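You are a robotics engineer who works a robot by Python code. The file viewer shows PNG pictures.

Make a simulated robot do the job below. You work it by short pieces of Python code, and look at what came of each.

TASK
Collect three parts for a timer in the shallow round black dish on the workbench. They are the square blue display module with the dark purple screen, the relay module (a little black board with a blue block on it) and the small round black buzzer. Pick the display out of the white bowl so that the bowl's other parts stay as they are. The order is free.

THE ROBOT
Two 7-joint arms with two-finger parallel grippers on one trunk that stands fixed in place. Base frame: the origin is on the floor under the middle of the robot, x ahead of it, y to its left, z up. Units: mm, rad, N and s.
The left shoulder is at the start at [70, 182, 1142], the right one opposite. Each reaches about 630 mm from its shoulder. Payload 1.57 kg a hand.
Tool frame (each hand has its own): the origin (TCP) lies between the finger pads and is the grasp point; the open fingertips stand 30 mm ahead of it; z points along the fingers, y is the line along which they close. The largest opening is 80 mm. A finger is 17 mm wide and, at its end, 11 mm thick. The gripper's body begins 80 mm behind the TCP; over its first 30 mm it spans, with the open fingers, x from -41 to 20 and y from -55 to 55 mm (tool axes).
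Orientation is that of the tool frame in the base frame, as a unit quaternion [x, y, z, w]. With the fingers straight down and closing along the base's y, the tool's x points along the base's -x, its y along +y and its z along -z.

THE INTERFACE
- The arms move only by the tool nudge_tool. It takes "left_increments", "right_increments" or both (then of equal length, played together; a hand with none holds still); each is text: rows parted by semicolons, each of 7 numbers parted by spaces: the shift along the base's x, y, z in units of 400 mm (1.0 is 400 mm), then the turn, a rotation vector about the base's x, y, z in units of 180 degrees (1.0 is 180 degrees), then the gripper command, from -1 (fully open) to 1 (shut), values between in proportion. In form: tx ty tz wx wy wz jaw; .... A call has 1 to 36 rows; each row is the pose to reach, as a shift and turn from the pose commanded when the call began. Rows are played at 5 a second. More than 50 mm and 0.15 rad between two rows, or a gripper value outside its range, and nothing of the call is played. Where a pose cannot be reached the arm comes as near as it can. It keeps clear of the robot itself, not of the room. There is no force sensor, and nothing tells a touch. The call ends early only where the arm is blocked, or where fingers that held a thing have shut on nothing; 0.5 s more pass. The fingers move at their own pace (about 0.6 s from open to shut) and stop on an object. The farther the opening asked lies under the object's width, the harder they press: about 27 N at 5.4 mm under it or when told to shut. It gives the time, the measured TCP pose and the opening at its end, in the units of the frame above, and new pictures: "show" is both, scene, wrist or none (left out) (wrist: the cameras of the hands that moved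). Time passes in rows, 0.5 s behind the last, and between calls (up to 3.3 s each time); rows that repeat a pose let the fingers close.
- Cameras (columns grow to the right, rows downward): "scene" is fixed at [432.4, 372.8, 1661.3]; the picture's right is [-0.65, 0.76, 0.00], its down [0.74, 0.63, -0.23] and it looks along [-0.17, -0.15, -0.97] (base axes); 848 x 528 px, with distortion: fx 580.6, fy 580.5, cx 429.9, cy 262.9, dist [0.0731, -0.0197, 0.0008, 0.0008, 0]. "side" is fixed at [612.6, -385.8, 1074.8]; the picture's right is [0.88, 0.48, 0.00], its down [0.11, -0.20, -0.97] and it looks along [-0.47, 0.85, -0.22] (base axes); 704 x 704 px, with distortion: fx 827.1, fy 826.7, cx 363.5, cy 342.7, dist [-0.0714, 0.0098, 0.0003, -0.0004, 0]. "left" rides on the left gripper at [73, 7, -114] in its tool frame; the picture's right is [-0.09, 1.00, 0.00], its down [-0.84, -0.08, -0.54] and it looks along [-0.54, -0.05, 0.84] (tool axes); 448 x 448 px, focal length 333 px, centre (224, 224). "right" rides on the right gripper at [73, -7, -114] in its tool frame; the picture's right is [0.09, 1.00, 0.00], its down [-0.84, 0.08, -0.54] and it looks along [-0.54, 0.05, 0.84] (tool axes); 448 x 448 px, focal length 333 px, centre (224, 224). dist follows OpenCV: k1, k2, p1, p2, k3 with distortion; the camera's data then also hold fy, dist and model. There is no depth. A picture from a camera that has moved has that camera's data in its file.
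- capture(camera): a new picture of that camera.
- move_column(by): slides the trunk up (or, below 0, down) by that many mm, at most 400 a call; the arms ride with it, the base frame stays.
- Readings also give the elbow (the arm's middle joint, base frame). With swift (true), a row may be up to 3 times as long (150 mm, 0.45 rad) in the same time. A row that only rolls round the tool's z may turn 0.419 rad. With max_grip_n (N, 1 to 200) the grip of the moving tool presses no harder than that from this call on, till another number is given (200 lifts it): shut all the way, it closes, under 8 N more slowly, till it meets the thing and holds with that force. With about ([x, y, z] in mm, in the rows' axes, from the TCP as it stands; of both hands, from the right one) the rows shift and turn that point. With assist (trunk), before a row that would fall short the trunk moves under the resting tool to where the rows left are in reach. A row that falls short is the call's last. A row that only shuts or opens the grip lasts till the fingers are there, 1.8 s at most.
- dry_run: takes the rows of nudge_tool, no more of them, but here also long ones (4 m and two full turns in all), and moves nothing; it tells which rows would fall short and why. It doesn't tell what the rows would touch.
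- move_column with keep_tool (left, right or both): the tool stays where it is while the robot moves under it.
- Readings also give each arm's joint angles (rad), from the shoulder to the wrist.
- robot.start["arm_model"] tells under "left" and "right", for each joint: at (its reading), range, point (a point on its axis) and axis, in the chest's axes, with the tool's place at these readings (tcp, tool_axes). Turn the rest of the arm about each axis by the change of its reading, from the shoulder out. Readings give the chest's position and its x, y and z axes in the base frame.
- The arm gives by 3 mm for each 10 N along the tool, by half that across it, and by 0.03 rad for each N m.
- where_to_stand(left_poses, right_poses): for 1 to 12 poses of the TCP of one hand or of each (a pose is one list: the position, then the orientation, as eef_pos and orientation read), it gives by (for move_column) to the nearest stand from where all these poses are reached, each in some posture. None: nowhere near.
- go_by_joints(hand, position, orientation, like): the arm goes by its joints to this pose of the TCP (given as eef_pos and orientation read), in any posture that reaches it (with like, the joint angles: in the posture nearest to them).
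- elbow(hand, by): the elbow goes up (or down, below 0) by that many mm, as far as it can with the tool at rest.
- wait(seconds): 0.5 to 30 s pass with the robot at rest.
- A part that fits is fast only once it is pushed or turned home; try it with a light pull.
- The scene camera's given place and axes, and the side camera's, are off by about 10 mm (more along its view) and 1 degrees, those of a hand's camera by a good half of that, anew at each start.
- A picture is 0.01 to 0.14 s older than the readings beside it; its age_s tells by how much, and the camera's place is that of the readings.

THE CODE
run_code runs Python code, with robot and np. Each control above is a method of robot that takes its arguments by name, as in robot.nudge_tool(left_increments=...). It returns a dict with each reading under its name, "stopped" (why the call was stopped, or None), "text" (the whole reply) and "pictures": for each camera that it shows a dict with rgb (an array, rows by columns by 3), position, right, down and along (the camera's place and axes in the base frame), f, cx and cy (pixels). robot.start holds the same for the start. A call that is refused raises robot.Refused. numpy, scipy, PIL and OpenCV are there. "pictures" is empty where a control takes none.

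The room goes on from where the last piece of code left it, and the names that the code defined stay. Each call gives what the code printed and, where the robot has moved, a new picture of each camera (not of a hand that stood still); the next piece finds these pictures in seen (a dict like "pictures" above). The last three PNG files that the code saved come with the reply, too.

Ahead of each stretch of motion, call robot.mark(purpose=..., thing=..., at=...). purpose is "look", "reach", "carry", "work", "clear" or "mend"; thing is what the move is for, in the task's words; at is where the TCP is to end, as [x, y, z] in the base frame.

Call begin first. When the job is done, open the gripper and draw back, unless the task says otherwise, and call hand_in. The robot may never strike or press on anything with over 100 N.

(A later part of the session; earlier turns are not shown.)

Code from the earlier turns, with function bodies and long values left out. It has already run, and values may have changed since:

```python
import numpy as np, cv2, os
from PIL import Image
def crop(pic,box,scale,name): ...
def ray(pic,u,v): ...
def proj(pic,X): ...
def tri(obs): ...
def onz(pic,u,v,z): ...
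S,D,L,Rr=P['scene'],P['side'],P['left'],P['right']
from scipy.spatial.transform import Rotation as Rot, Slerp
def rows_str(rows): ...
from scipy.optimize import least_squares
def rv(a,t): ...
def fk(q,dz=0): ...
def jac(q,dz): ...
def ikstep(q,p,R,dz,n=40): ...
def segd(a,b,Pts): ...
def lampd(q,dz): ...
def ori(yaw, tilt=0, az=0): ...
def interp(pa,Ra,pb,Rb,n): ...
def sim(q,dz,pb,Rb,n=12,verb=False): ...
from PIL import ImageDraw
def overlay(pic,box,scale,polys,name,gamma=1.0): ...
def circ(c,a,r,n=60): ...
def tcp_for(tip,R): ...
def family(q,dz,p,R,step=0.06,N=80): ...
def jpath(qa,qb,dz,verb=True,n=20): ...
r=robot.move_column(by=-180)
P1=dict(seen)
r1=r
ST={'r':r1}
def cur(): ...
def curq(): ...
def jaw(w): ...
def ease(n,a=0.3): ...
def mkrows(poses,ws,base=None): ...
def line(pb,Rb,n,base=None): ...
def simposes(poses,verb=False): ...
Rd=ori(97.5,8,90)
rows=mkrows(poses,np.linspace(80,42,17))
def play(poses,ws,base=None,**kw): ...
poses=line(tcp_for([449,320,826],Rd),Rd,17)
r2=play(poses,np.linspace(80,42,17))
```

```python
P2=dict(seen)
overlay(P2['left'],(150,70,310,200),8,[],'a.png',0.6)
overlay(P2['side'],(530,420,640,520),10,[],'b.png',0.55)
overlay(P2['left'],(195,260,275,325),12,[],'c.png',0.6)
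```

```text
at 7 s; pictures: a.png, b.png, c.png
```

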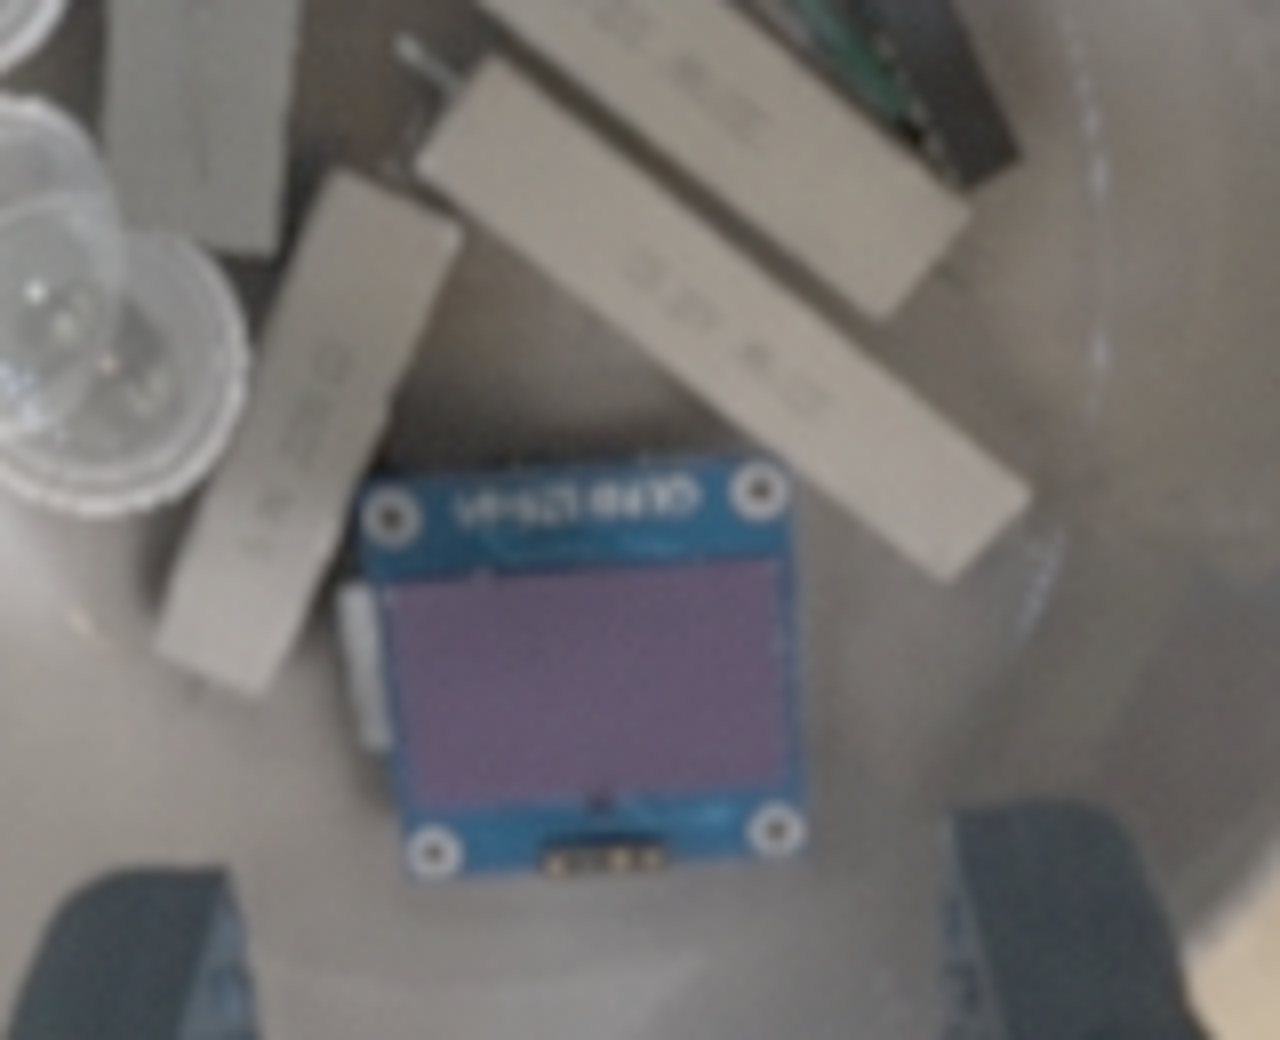

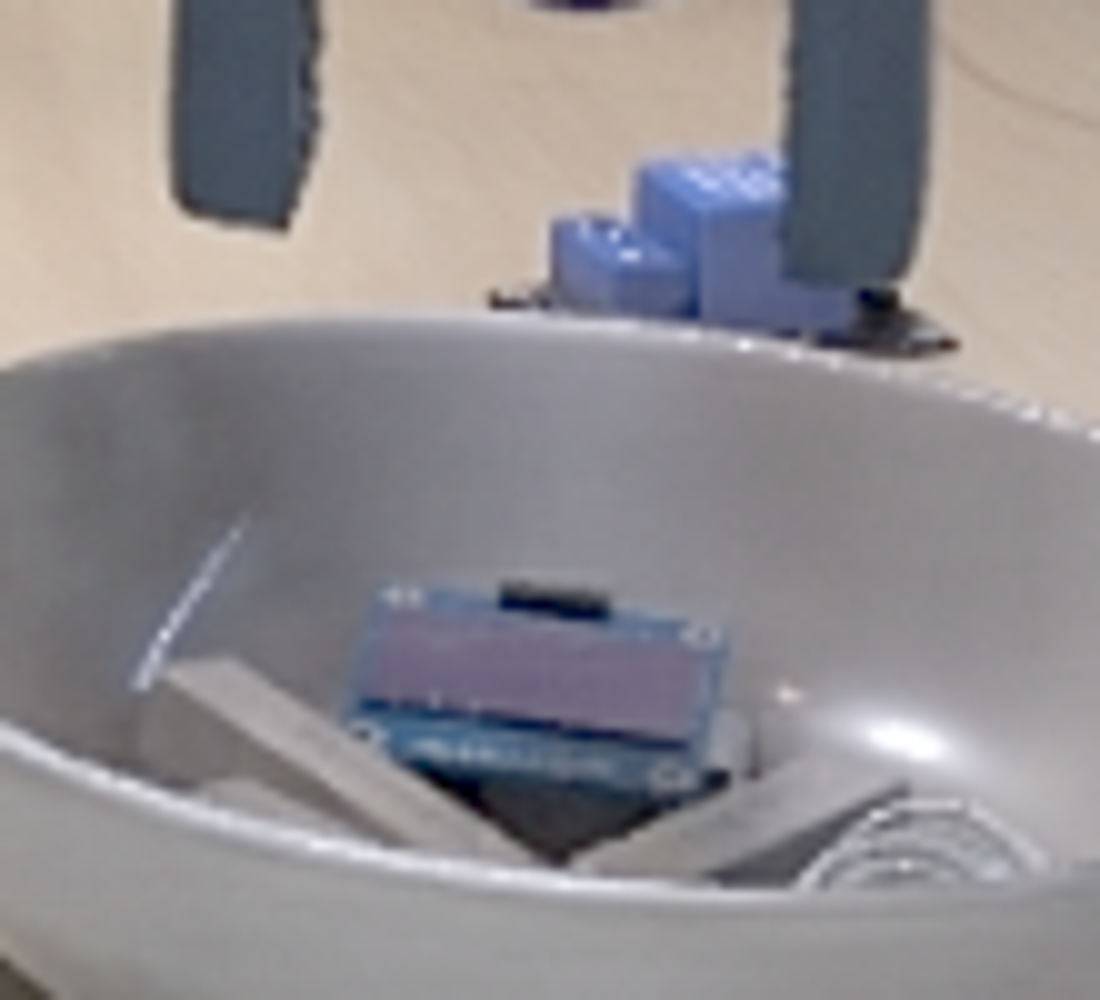

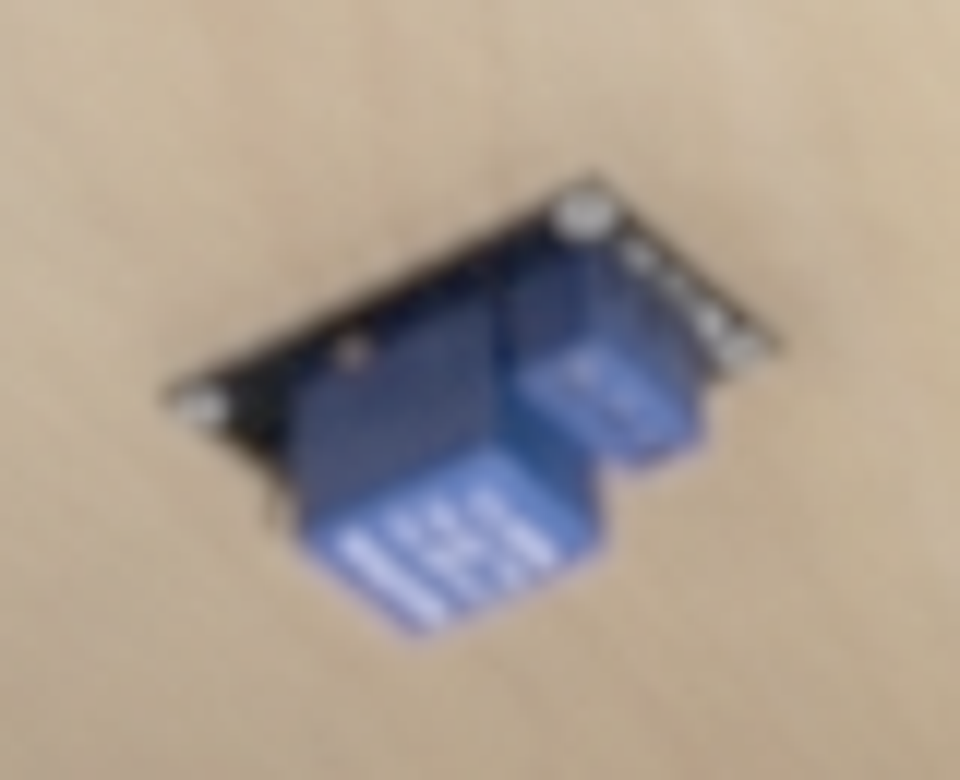

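```python
overlay(P1['scene'],(350,352,420,418),16,[],'a.png',0.8)
overlay(P2['left'],(130,160,330,380),5,[],'b.png',0.45)
overlay(P1['left'],(80,150,380,310),4,[],'c.png',0.45)
```

```text
at 7 s; pictures: a.png, b.png, c.png
```

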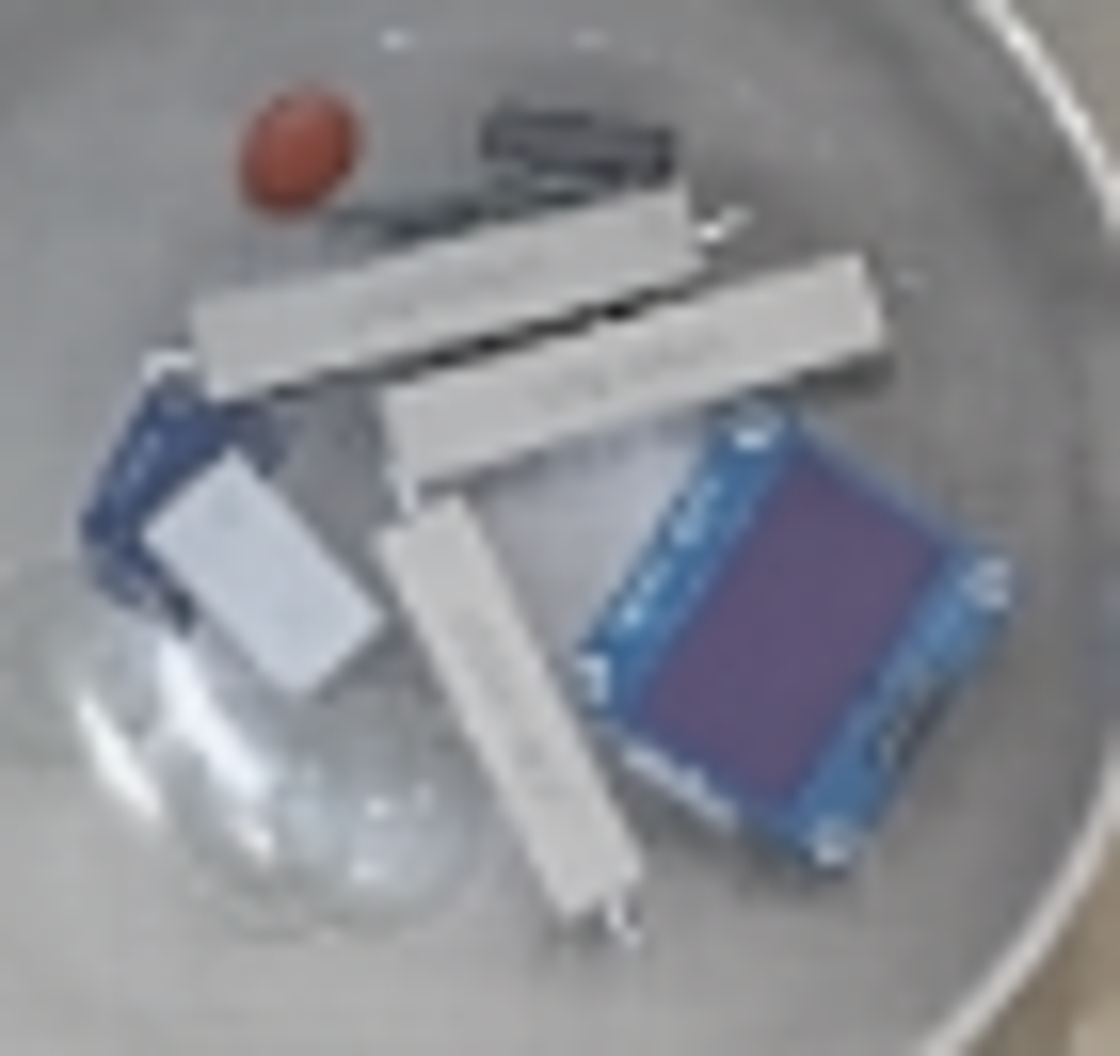

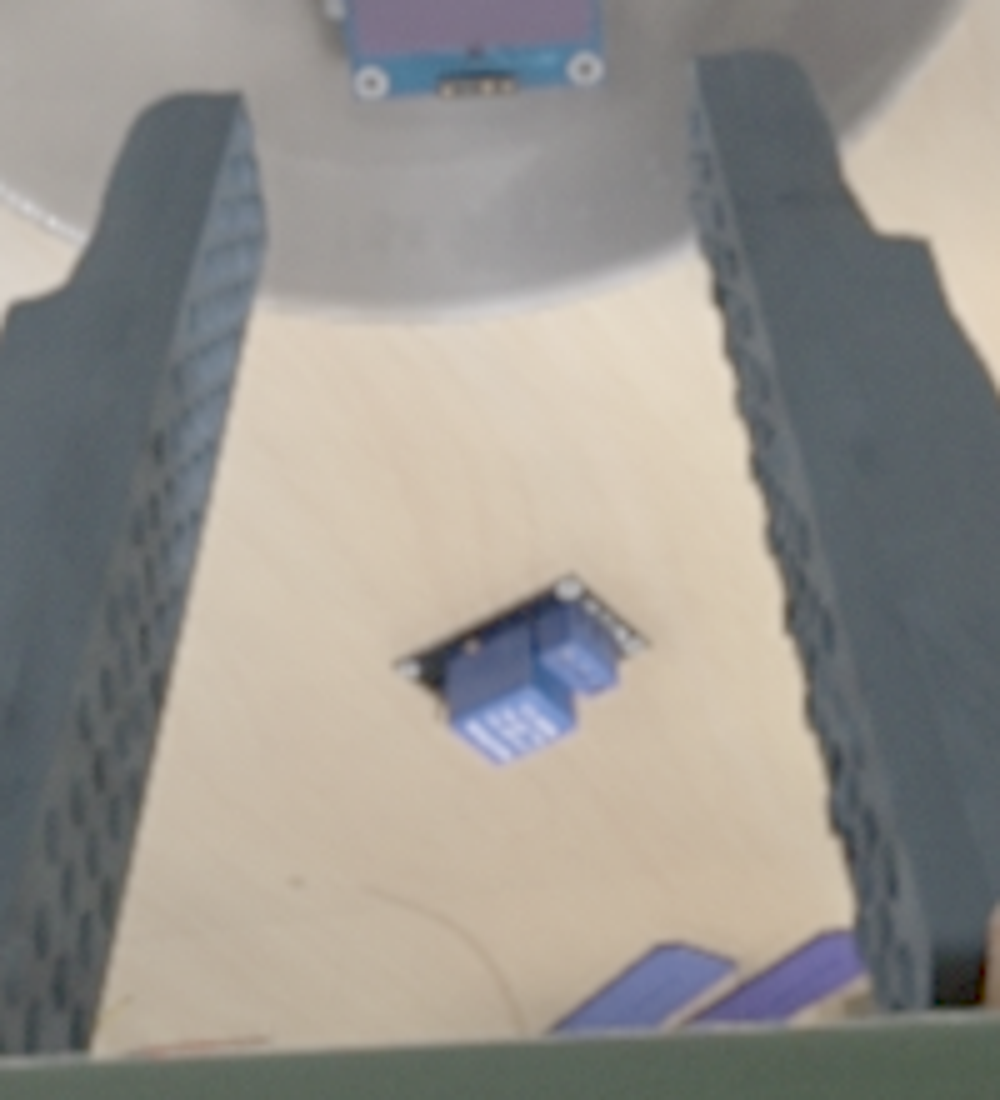

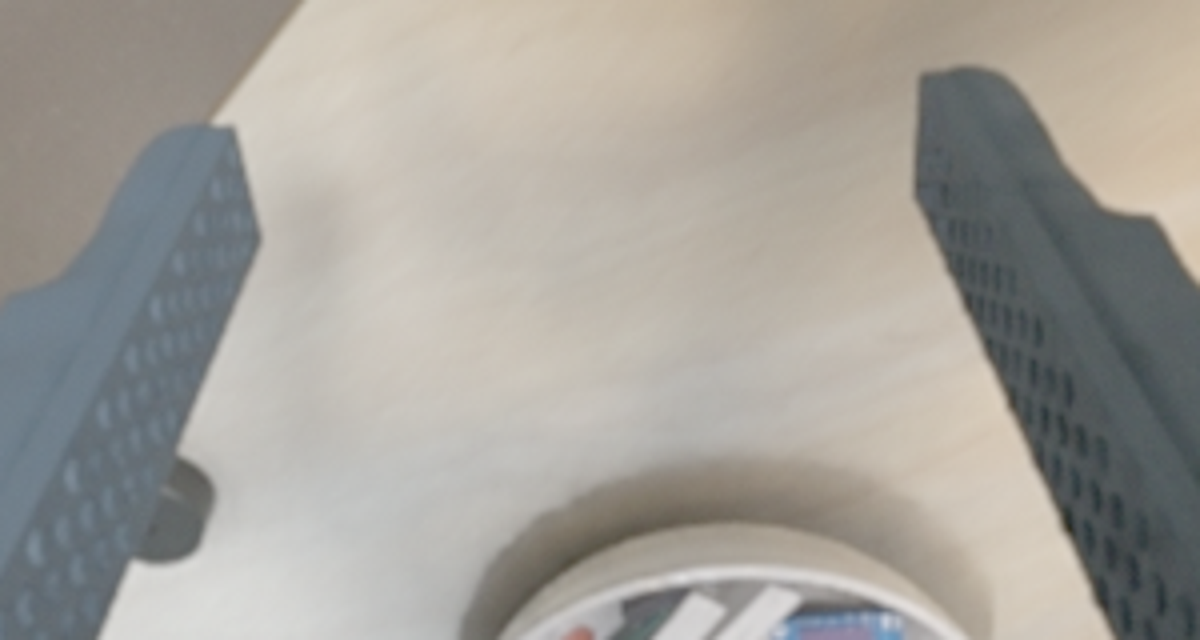

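```python
overlay(P1['scene'],(468,430,504,472),22,[],'a.png',0.6)
overlay(P2['left'],(55,0,355,230),4,[],'b.png',0.7)
overlay(P1['side'],(430,440,680,590),5,[],'c.png',0.6)
```

```text
at 7 s; pictures: a.png, b.png, c.png
```

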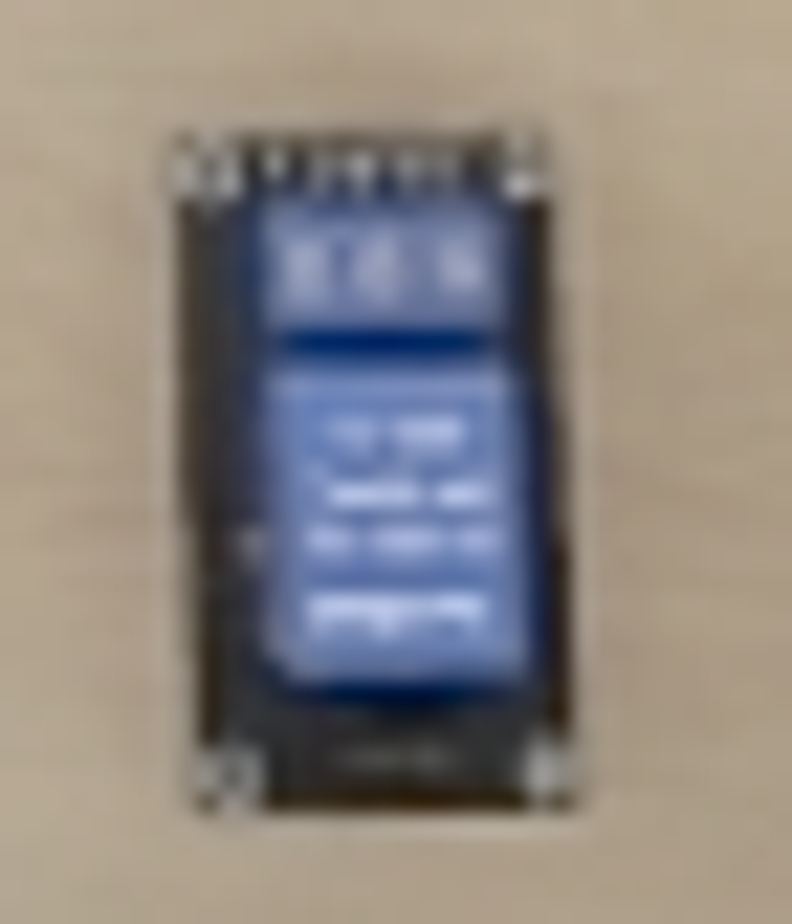

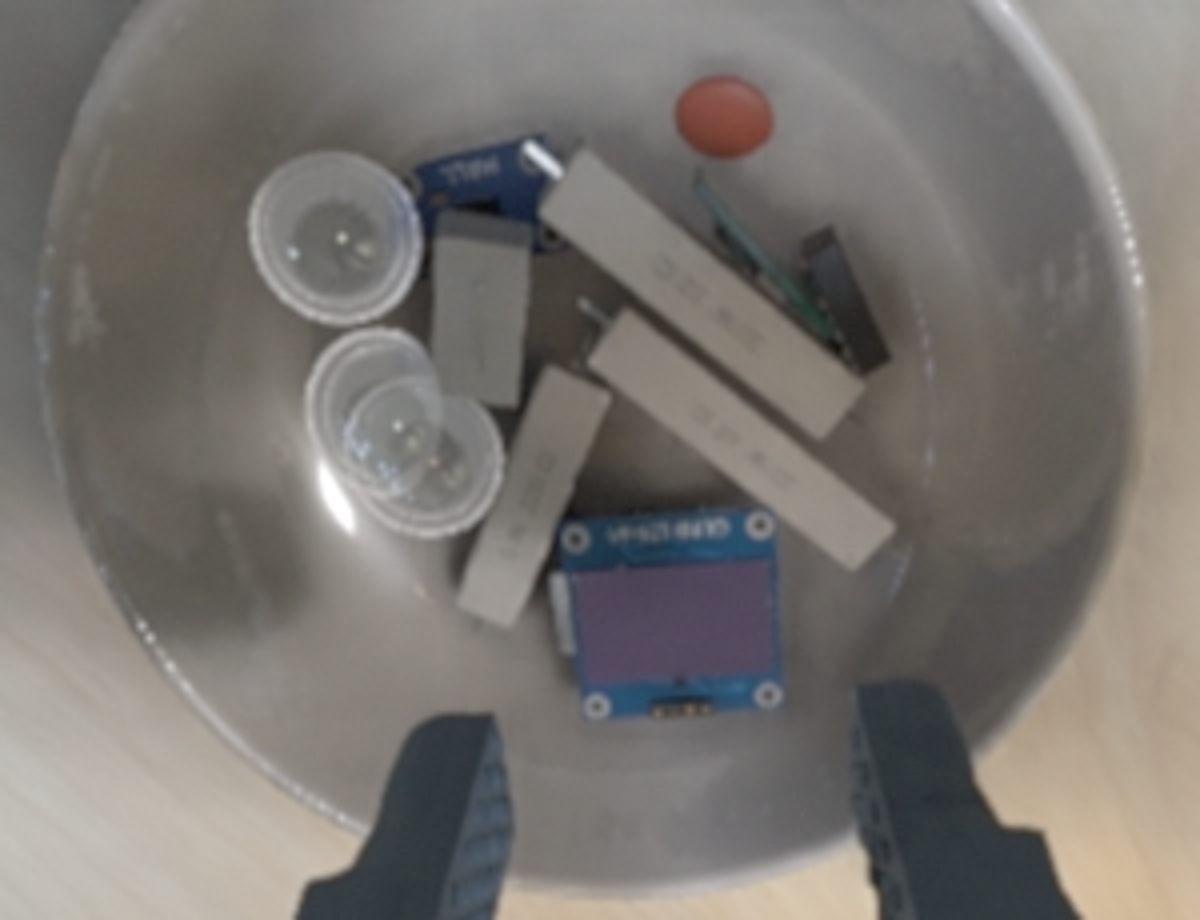

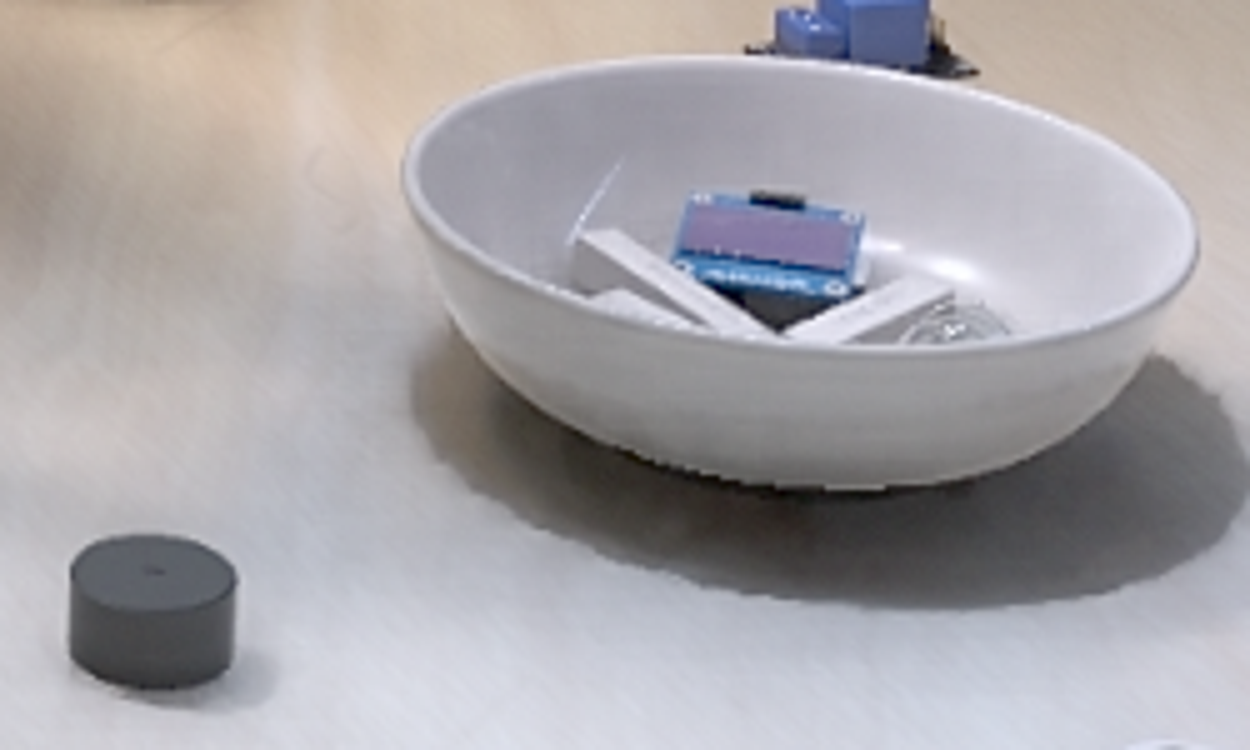

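```python
VIEW={'S':(S,'scene',None),'D':(D,'side',None),'L0':(L,'left','L0'),'L1':(P1['left'],'left','L1'),'L2':(P2['left'],'left','L2'),'R0':(Rr,'right','R0'),'R1':(P1['right'],'right','R1')}
def hp(r,h): return np.array(r[h+'_eef_pos'],float),Rot.from_quat(r[h+'_orientation']).as_matrix(),r[h+'_grip_width']
HP={'L0':hp(robot.start,'left'),'L1':hp(r1,'left'),'L2':hp(r2,'left'),'R0':hp(robot.start,'right'),'R1':hp(r1,'right')}
OBS=[];FO=[]
def add(view,o,s,d,sig=0.4):
    for k,(x,y) in d.items():OBS.append((view,k,o[0]+x/s-.5,o[1]+y/s-.5,sig))
def addf(view,pose,o,s,d,sig=0.5):
    for k,(x,y) in d.items():FO.append((view,pose,k,o[0]+x/s-.5,o[1]+y/s-.5,sig))
add('S',(350,352),16,dict(A=(757,432),B=(985,582),C=(830,838),D=(597,680),red=(299,151),r2a=(378,395),r2b=(412,492),r2c=(890,343),r2d=(858,250),r3a=(378,540),r3b=(460,497),r3c=(645,872),r3d=(565,920),r1c=(705,265),r1d=(682,180),r1a=(190,305),r1b=(215,400),k1=(622,762),k2=(725,828)))
add('L2',(150,70),8,dict(A=(760,491),B=(777,831),C=(434,853),D=(391,517)),0.2)
add('L2',(150,70),8,dict(r2a=(497,55),r2b=(415,168),r2c=(948,585),r2d=(1035,497),r3a=(335,168),r3b=(465,230),r3c=(255,697),r3d=(152,650),r1c=(880,320),r1d=(972,210),k1=(337,588),k2=(365,752)))
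add('L2',(55,0),4,dict(red=(725,116),r1a=(585,148),r1b=(537,212)))
add('L1',(205,285),9,dict(red=(172,233),r2a=(375,345),r2b=(440,365),r2c=(680,128),r2d=(612,100),r3a=(440,392),r3b=(478,342),r3c=(797,418),r3d=(757,462),r1a=(212,397),r1b=(275,427),r1c=(508,157),r1d=(440,118),B=(880,185)),.5)
add('L0',(190,175),8,dict(red=(275,356),r2d=(537,228),r2c=(582,257),r2a=(398,418),r2b=(437,440),r3c=(660,478),r3d=(643,514),r1d=(435,255),r1c=(478,283),r1a=(300,460),r1b=(338,481)),.5)
add('D',(535,465),12,dict(r2c=(225,252),r2d=(130,265),r3c=(922,355),r3d=(1032,388),k1=(822,385)),.6)
add('D',(555,470),18,dict(A=(205,420),B=(275,176),C=(808,243),D=(752,497)),.25)
add('S',(468,430),22,dict(e1=(208,175),e2=(520,175),e4=(228,778),b1=(265,365),b2=(520,360),b3=(535,682),b4=(280,688)))
add('L2',(195,260),12,dict(e1=(585,212),e2=(738,345),e4=(200,407),b1=(492,445),b2=(607,545),b3=(415,645),b4=(298,540)))
add('D',(570,425),14,dict(b1=(420,228),b2=(328,160),b3=(548,138),b4=(643,205)),.5)
add('L0',(340,20),5,dict(e1=(104,873),e2=(166,826)),.6)
add('D',(430,440),5,dict(buz=(153,571)),.3);add('S',(320,275),6,dict(buz=(145,126)));add('R0',(300,120),6,dict(buz=(206,173),red=(544,417),r2c=(835,372),r2d=(817,347),r1d=(722,357),r1c=(740,381)),.5)
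add('L0',(0,0),1,dict(buz=(153,193.3)),1);add('R1',(0,0),1,dict(buz=(392,221)),1.5)
add('S',(400,0),3,dict(tc=(654,745)),.6);add('D',(180,340),5,dict(tc=(551,355)),.6)
addf('L1','L1',(80,150),4,{(1,-1):(233,127),(-1,-1):(261,240),(1,1):(921,73),(-1,1):(914,192)},.4)
addf('L2','L2',(130,160),5,{(1,-1):(243,92),(1,1):(695,57)},.4)
addf('D','L2',(530,420),10,{(1,1):(288,232),(1,-1):(785,275)},.5)
addf('D','R1',(180,340),5,{(1,1):(580,568),(-1,1):(686,587),(-1,-1):(304,810)});addf('D','L1',(180,340),5,{(1,1):(1043,168),(-1,1):(1118,181)})
addf('D','R0',(160,0),4,{(1,1):(523,711),(-1,1):(612,714),(-1,-1):(279,725)});addf('D','L0',(160,0),4,{(1,1):(923,755),(-1,1):(987,757),(-1,-1):(816,769)})
CAMS=['scene','side','left','right']
def fixcam(pic,c):
    M=np.stack([pic['right'],pic['down'],pic['along']],1);M2=M@Rot.from_rotvec(c[3:]).as_matrix()
    o=dict(pic);o['position']=pic['position']+M@c[:3];o['right'],o['down'],o['along']=M2.T;return o
def BA():
    global CAL,PTS,CV,HPC
    names=sorted({o[1] for o in OBS});hn=sorted(HP)
    X0=np.array([tri([(VIEW[o[0]][0],o[2],o[3]) for o in OBS if o[1]==n])[0] for n in names])
    def unpack(x):
        cal={c:x[6*i:6*i+6]*[1,1,1,.01,.01,.01] for i,c in enumerate(CAMS)};k=24
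        hd={h:x[k+6*i:k+6*i+6]*[1,1,1,.01,.01,.01] for i,h in enumerate(hn)};k+=6*len(hn)
        fp=x[k:k+3];k+=3
        pts=dict(zip(names,X0+x[k:].reshape(-1,3)))
        cv={};hpc={h:(HP[h][0]+hd[h][:3],Rot.from_rotvec(hd[h][3:]).as_matrix()@HP[h][1],HP[h][2]) for h in hn}
        for v,(pic,c,h) in VIEW.items():
            o=fixcam(pic,cal[c])
            if h:
                Rh=Rot.from_rotvec(hd[h][3:]).as_matrix();o['position']=hpc[h][0]+Rh@(o['position']-HP[h][0])
                for a in('right','down','along'):o[a]=Rh@o[a]
            cv[v]=o
        return cal,hd,fp,pts,cv,hpc
    def res(x):
        cal,hd,fp,pts,cv,hpc=unpack(x);r=[]
        for v in VIEW:
            oo=[o for o in OBS if o[0]==v]
            if oo:r.append(((proj(cv[v],[pts[o[1]] for o in oo])-[o[2:4] for o in oo])/np.array([o[4] for o in oo])[:,None]).ravel())
        for v,h,k,u,w,sg in FO:
            p,R,wd=hpc[h];r.append((proj(cv[v],p+R@[k[0]*(8.5+fp[0]),k[1]*(wd/2+fp[1]),30+fp[2]])[0]-[u,w])/sg)
        for c in CAMS:r.append(cal[c]/([8,8,12,.012,.012,.012] if c in('scene','side') else [4,4,5,.007,.007,.007]))
        for h in hn:r.append(hd[h]/[.6,.6,.6,.002,.002,.002])
        r.append(fp/[.6,.5,.5])
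        return np.concatenate(r)
    s=least_squares(res,np.zeros(24+6*len(hn)+3+3*len(names)),loss='soft_l1',f_scale=2,max_nfev=30)
    CAL,hd,fp,PTS,CV,HPC=unpack(s.x)
    print('rms',np.sqrt(np.mean(s.fun**2)).round(2),'max',np.abs(s.fun).max().round(1),'finger',fp.round(2))
    for c in CAMS:print(c,CAL[c][:3].round(1),np.degrees(CAL[c][3:]).round(2))
    for h in hn:print(h,hd[h][:3].round(1),np.degrees(hd[h][3:]).round(2))
BA()
for k,v in PTS.items():print(k,v.round(1))
def dframe():
    A,B,C,Dd=[PTS[k] for k in 'ABCD'];c=(A+B+C+Dd)/4;ex=(C+Dd-A-B)/2;ey=(B+C-A-Dd)/2
    print('ring pitch',np.linalg.norm(ex),np.linalg.norm(ey));ex/=np.linalg.norm(ex);ey/=np.linalg.norm(ey);ez=np.cross(ex,ey);ez/=np.linalg.norm(ez)
    U,_,Vt=np.linalg.svd(np.stack([ex,ey,ez],1));return c,U@Vt
dc,dR=dframe();print(dc,dR.round(3))
for k in ['r2b','r2c','r2d','r3b','r3c','r3d','k1','k2']:print(k,(dR.T@(PTS[k]-dc)).round(1))
```

```text
rms 0.83 max 7.0 finger [-0.73  0.91 -0.05]
scene [  2.6  -0.7 -10.4] [ 0.36 -0.13  0.21]
side [-4.   2.2  3.8] [ 0.23  0.28 -0.08]
left [-0.2  2.  -0.8] [ 0.4   0.16 -0.35]
right [ 6.1 -1.7  6. ] [ 0.26  0.08 -0.29]
L0 [ 0.2 -0.  -0.2] [-0.06  0.07  0.  ]
L1 [-0.1  0.7 -0.2] [0.05 0.   0.09]
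L2 [ 0.1 -0.4  0.7] [-0.    0.02  0.  ]
R0 [-0.6 -0.2 -0.1] [-0.06  0.03  0.05]
R1 [ 0.3  0.  -0.2] [-0.   -0.02 -0.02]
A [437.7 311.4 776.8]
B [434.1 338.1 779.8]
C [461.  341.5 779.9]
D [464.5 314.8 776.8]
b1 [432.  467.4 776.9]
b2 [421.9 480.  776.5]
b3 [436.1 493.2 776.8]
b4 [446.2 480.5 776.7]
buz [395.  163.9 772.9]
e1 [425.3 458.3 762.1]
e2 [411.8 474.3 761.3]
e4 [453.8 483.3 762.2]
k1 [468.7 321.5 775.4]
k2 [466.5 333.2 779. ]
r1a [463.2 263.3 778.8]
r1b [469.  270.6 778.7]
r1c [430.3 298.4 776.3]
r1d [424.8 291.  775.3]
r2a [457.6 282.1 776.9]
r2b [463.  289.8 776.1]
r2c [423.7 316.4 779.9]
r2d [418.4 309.  780.4]
r3a [468.4 290.3 775.4]
r3b [459.6 294.  775.7]
r3c [475.  330.4 776.2]
r3d [482.9 326.9 776. ]
red [446.3 260.6 769.8]
tc [ 50.9 446.4 758.9]
ring pitch 27.06454733469086 27.133473993851975
[449.30972847 326.42744163 778.32436572] [[ 0.992 -0.129  0.012]
 [ 0.129  0.985 -0.113]
 [ 0.003  0.113  0.994]]
r2b [  8.8 -38.1   2. ]
r2c [-26.7  -6.4   2.4]
r2d [-32.9 -12.9   3.6]
r3b [  6.  -33.6   1.2]
r3c [26.   0.4 -2.2]
r3d [33.4 -4.1 -1.9]
k1 [18.6 -7.7 -2.1]
k2 [17.9  4.6  0.2]
at 7 s; pictures: none, as the robot has not moved
```

```python
def cr(view,o,s,pts): return [ray(CV[view],o[0]+x/s-.5,o[1]+y/s-.5) for x,y in pts]
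def fitrim(rays,x0):
    def f(x):
        t=np.linspace(0,2*np.pi,1440);C=np.stack([x[0]+x[3]*np.cos(t),x[1]+x[3]*np.sin(t),x[2]+0*t],1);out=[]
        for o,d in rays:
            v=C-o;dist=np.linalg.norm(v-np.outer(v@d,d),axis=1).min()
            h=o+d*(x[2]-o[2])/d[2];out.append(dist*np.sign(np.linalg.norm(h[:2]-x[:2])-x[3]))
        return np.array(out)
    s=least_squares(f,x0,diff_step=1e-4);print(s.x.round(1),s.fun.round(1));return s.x
rays=cr('L2',(55,0),4,[(130,0),(75,120),(37,320),(55,480),(130,635),(230,752),(330,822),(520,888),(640,898),(780,878),(1000,750),(1090,620),(1140,440),(1148,300),(1110,140),(1010,0)])+cr('D',(430,440),5,[(700,56),(520,78),(900,70),(1050,108),(1150,160),(402,180),(1200,240)])+cr('S',(320,275),6,[(78,660),(625,660),(352,377),(352,941)])
BW=fitrim(rays,[460,300,802,66])
sil=cr('D',(430,440),5,[(410,220),(428,265),(452,315),(490,362),(540,408),(600,443),(660,466),(740,483),(820,490),(1190,280),(1165,335),(1135,380),(1090,418),(1030,452),(960,476),(900,487)])
for z in range(760,803,3):
    rr=[np.linalg.norm((o+d*(z-o[2])/d[2])[:2]-BW[:2]) for o,d in sil];print(z,round(min(rr[:9]),1),round(min(rr[8:]),1))
rays=cr('S',(460,325),6,[(438,212),(706,212),(572,77),(572,348)])+cr('D',(415,400),12,[(130,212),(833,232),(470,110),(250,140),(700,145)])+cr('L0',(340,20),5,[(345,87),(451,205),(255,404),(147,280)])
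DISH=fitrim(rays,[262,477,773,33])
for x,y in [(-16,16),(16,16),(-29,13),(-27,13),(-29,10),(31,13),(-29,17)]:
    X=dc+dR@[x,y,-1.6];print((x,y),X.round(1),np.linalg.norm(X[:2]-BW[:2]).round(1))
for k in ('red','r2c','r3c','r1c'):print(k,np.linalg.norm(PTS[k][:2]-BW[:2]).round(1),PTS[k][2].round(1))
def ortho(pic,c,R,half,sc,gamma=.6):
    g=np.arange(-half,half,1/sc);xx,yy=np.meshgrid(g,-g);X=c+xx.reshape(-1,1)*R[:,0]+yy.reshape(-1,1)*R[:,1]
    uv=proj(pic,X).reshape(len(g),len(g),2).astype(np.float32)
    a=cv2.remap(np.asarray(pic['rgb']).astype(np.uint8),uv[...,0],uv[...,1],cv2.INTER_CUBIC)
    return Image.fromarray((255*(a/255.)**gamma).astype(np.uint8))
im=ortho(CV['L2'],dc,dR,45,12);d=ImageDraw.Draw(im)
for a in range(-40,41,10):
    for b in range(-40,41,10):d.ellipse([(a+45)*12-2,(45-b)*12-2,(a+45)*12+2,(45-b)*12+2],fill='red')
d.rectangle([(45-16)*12,(45-16)*12,(45+16)*12,(45+16)*12],outline='yellow');im.save('a.png')
```

```text
[460.2 296.7 801.3  67. ] [ 0.7 -0.2 -0.4  0.1 -0.3 -0.1 -0.4 -0.8 -0.5  0.2  0.6 -0.1 -0.9  0.
  0.6 -0.3 -0.2 -0.3  0.5  0.9  0.7  1.1  0.2 -0.5 -0.1 -0.4  0.3]
760 32.2 32.2
763 38.5 38.5
766 44.8 44.3
769 50.4 49.0
772 53.6 52.6
775 56.2 55.8
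778 58.9 58.5
781 60.7 60.7
784 62.5 62.8
787 63.4 63.5
790 65.1 64.8
793 66.1 66.3
796 67.2 66.3
799 69.1 67.2
802 71.6 68.9
[261.6 476.1 774.1  33.6] [-0.3  0.4  0.4  0.1  0.7  0.3  0.4 -0.5  0.  -0.9 -0.4 -0.2 -0.2]
(-16, 16) [431.4 340.3 778.5] 52.3
(16, 16) [463.1 344.4 778.6] 47.8
(-29, 13) [418.9 335.7 778.1] 56.8
(-27, 13) [420.8 335.9 778.1] 55.5
(-29, 10) [419.2 332.7 777.8] 54.5
(31, 13) [478.4 343.4 778.3] 50.1
(-29, 17) [418.3 339.6 778.6] 59.9
red 38.7 769.8
r2c 41.4 779.9
r3c 36.8 776.2
r1c 30.0 776.3
at 7 s; pictures: a.png
```

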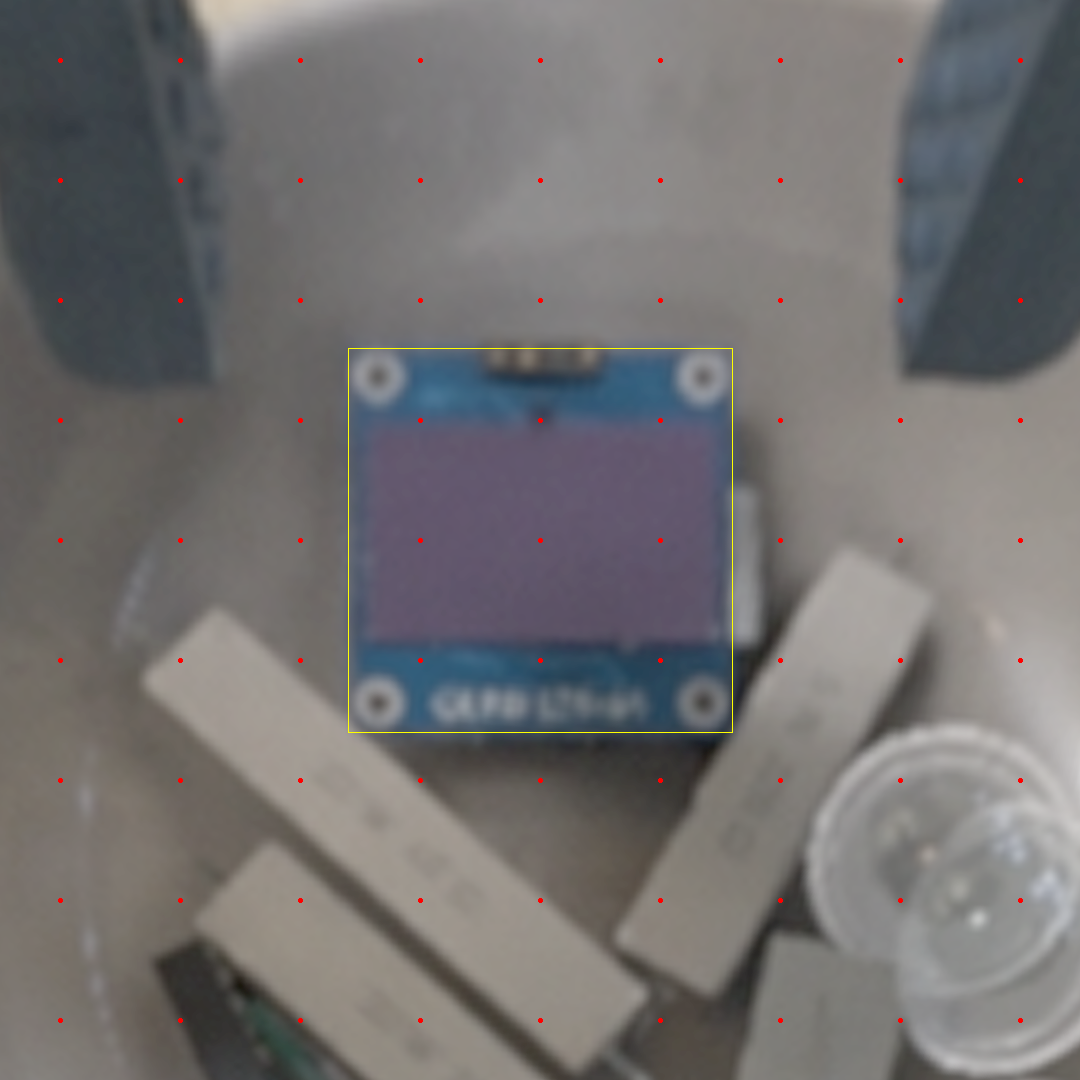

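```python
Rg=ori(97.4,1.5,97.4)
tipg=dc+dR@[0.6,2.7,-1.5]
print(tipg,(dR.T@Rg).round(3))
pre=tcp_for(tipg+[0,0,9],Rg)
poses=line(pre,Rg,6)
simposes(poses+[(tcp_for(tipg,Rg),Rg),(tcp_for(tipg+[0,2,20],Rg),Rg),(tcp_for(tipg+[-5,2,45],Rg),Rg)],True)
print(robot.dry_run(left_increments=rows_str(mkrows(poses+[(tcp_for(tipg,Rg),Rg),(tcp_for(tipg+[-5,2,45],Rg),Rg)],[37]*8)))['text'])
print(fk(*curq())[0],cur()[0])
```

```text
[449.53936374 329.3340874  777.14170856] [[-0.    -1.    -0.003]
 [-0.996  0.001 -0.087]
 [ 0.087  0.003 -0.996]]
[449. 315. 851.] [-1.08  2.55  0.93  0.83 -1.17  1.62 -1.33] 0.0 [195. 236. 355.]
[449. 318. 843.] [-1.1   2.54  0.93  0.82 -1.16  1.61 -1.35] 0.0 [193. 234. 353.]
[449. 321. 835.] [-1.12  2.52  0.94  0.8  -1.15  1.59 -1.38] 0.0 [191. 231. 351.]
[449. 324. 827.] [-1.13  2.52  0.87  0.77 -1.08  1.55 -1.42] 0.0 [190. 230. 349.]
[450. 327. 819.] [-1.13  2.53  0.8   0.75 -0.99  1.52 -1.46] 0.0 [189. 230. 347.]
[450. 329. 816.] [-1.13  2.54  0.75  0.73 -0.94  1.5  -1.49] 0.0 [189. 230. 346.]
[450. 329. 807.] [-1.13  2.54  0.7   0.76 -0.9   1.46 -1.49] 0.0 [188. 231. 346.]
[450. 331. 827.] [-1.13  2.54  0.79  0.68 -0.97  1.55 -1.51] 0.0 [192. 230. 345.]
[445. 331. 852.] [-1.08  2.55  0.82  0.67 -1.    1.63 -1.51] 0.0 [191. 225. 340.]
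end [-1.08  2.55  0.82  0.67 -1.    1.63 -1.51] 0.0 lamp [188. 225. 340.]
every row is in reach
[446.89054202 316.10210452 856.84094749] [448.5 314.  854.5]
at 7 s; pictures: scene, side
```

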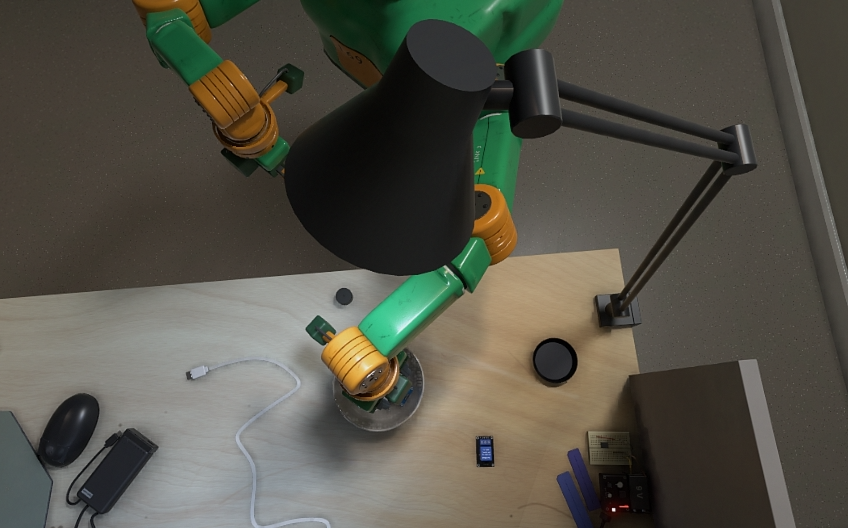

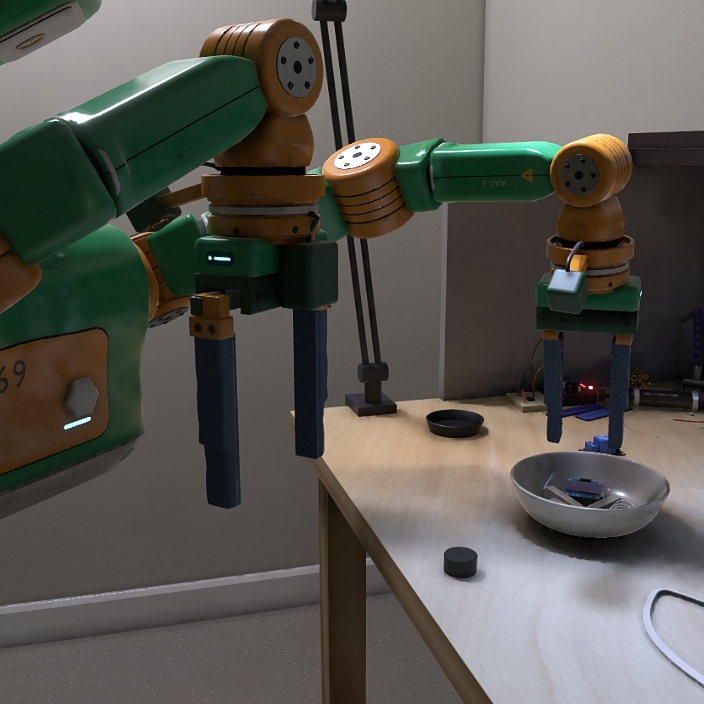

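```python
Rg=ori(97.4,3,97.4)
pre=tcp_for(tipg+[0,0,9],Rg)
r3=play(line(pre,Rg,7),[37]*7)
```

```text
stopped None pos [448.8 328.8 816.6] err [-0.9  1.   0.5] rot err [-0.09  0.13 -0.18] tip [448.5 330.3 786.6] w 36.9
  q [-1.159  2.491  0.915  0.782 -1.117  1.543 -1.428] dz -181.0 elbow [245.1, 301.3, 1022.6] lamp [186. 226. 345.]
at 9 s; pictures: scene, left, side
```

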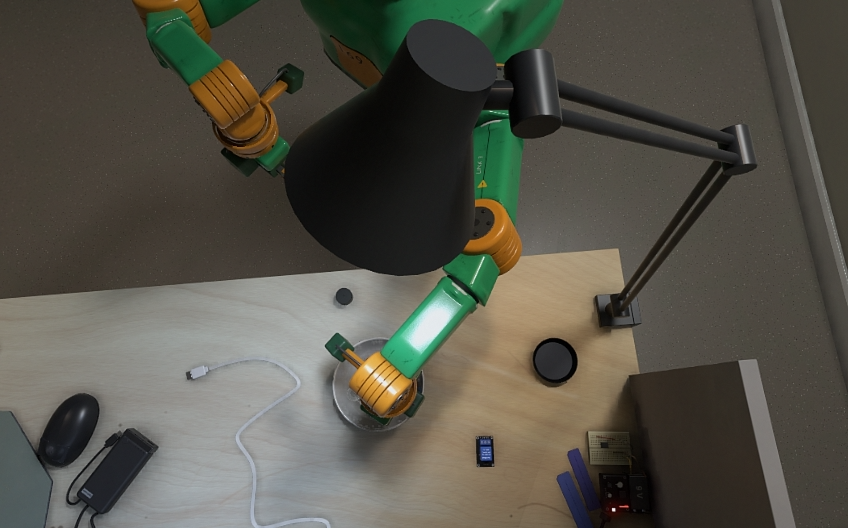

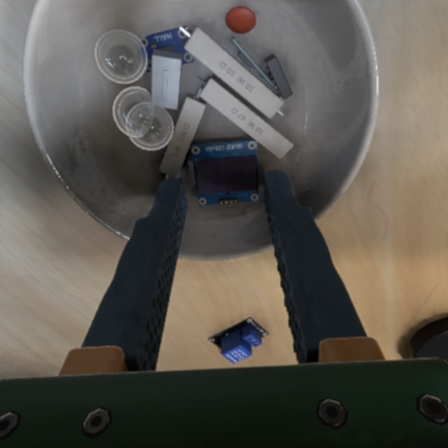

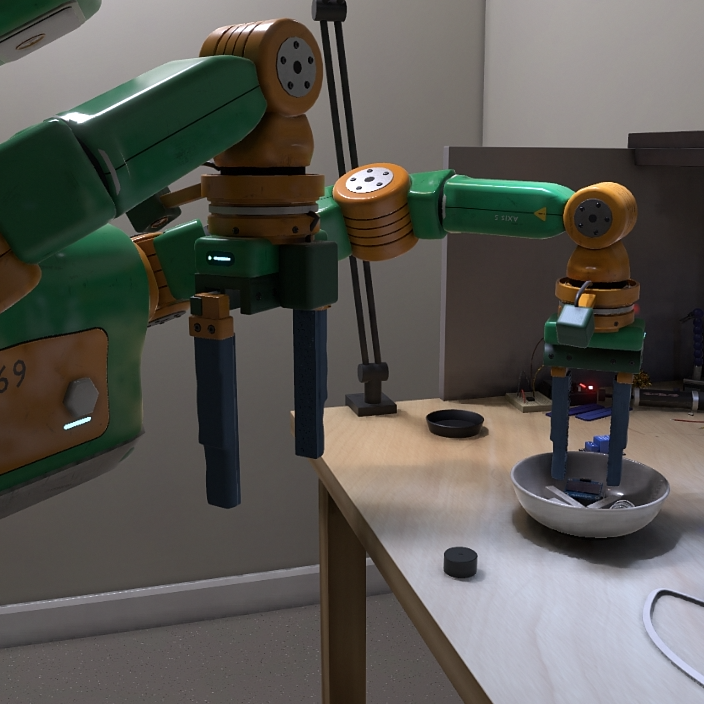

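```python
P3=dict(seen)
overlay(P3['left'],(140,125,310,245),8,[],'a.png',0.55)
overlay(P3['side'],(540,455,630,515),14,[],'b.png',0.5)
```

```text
at 9 s; pictures: a.png, b.png
```

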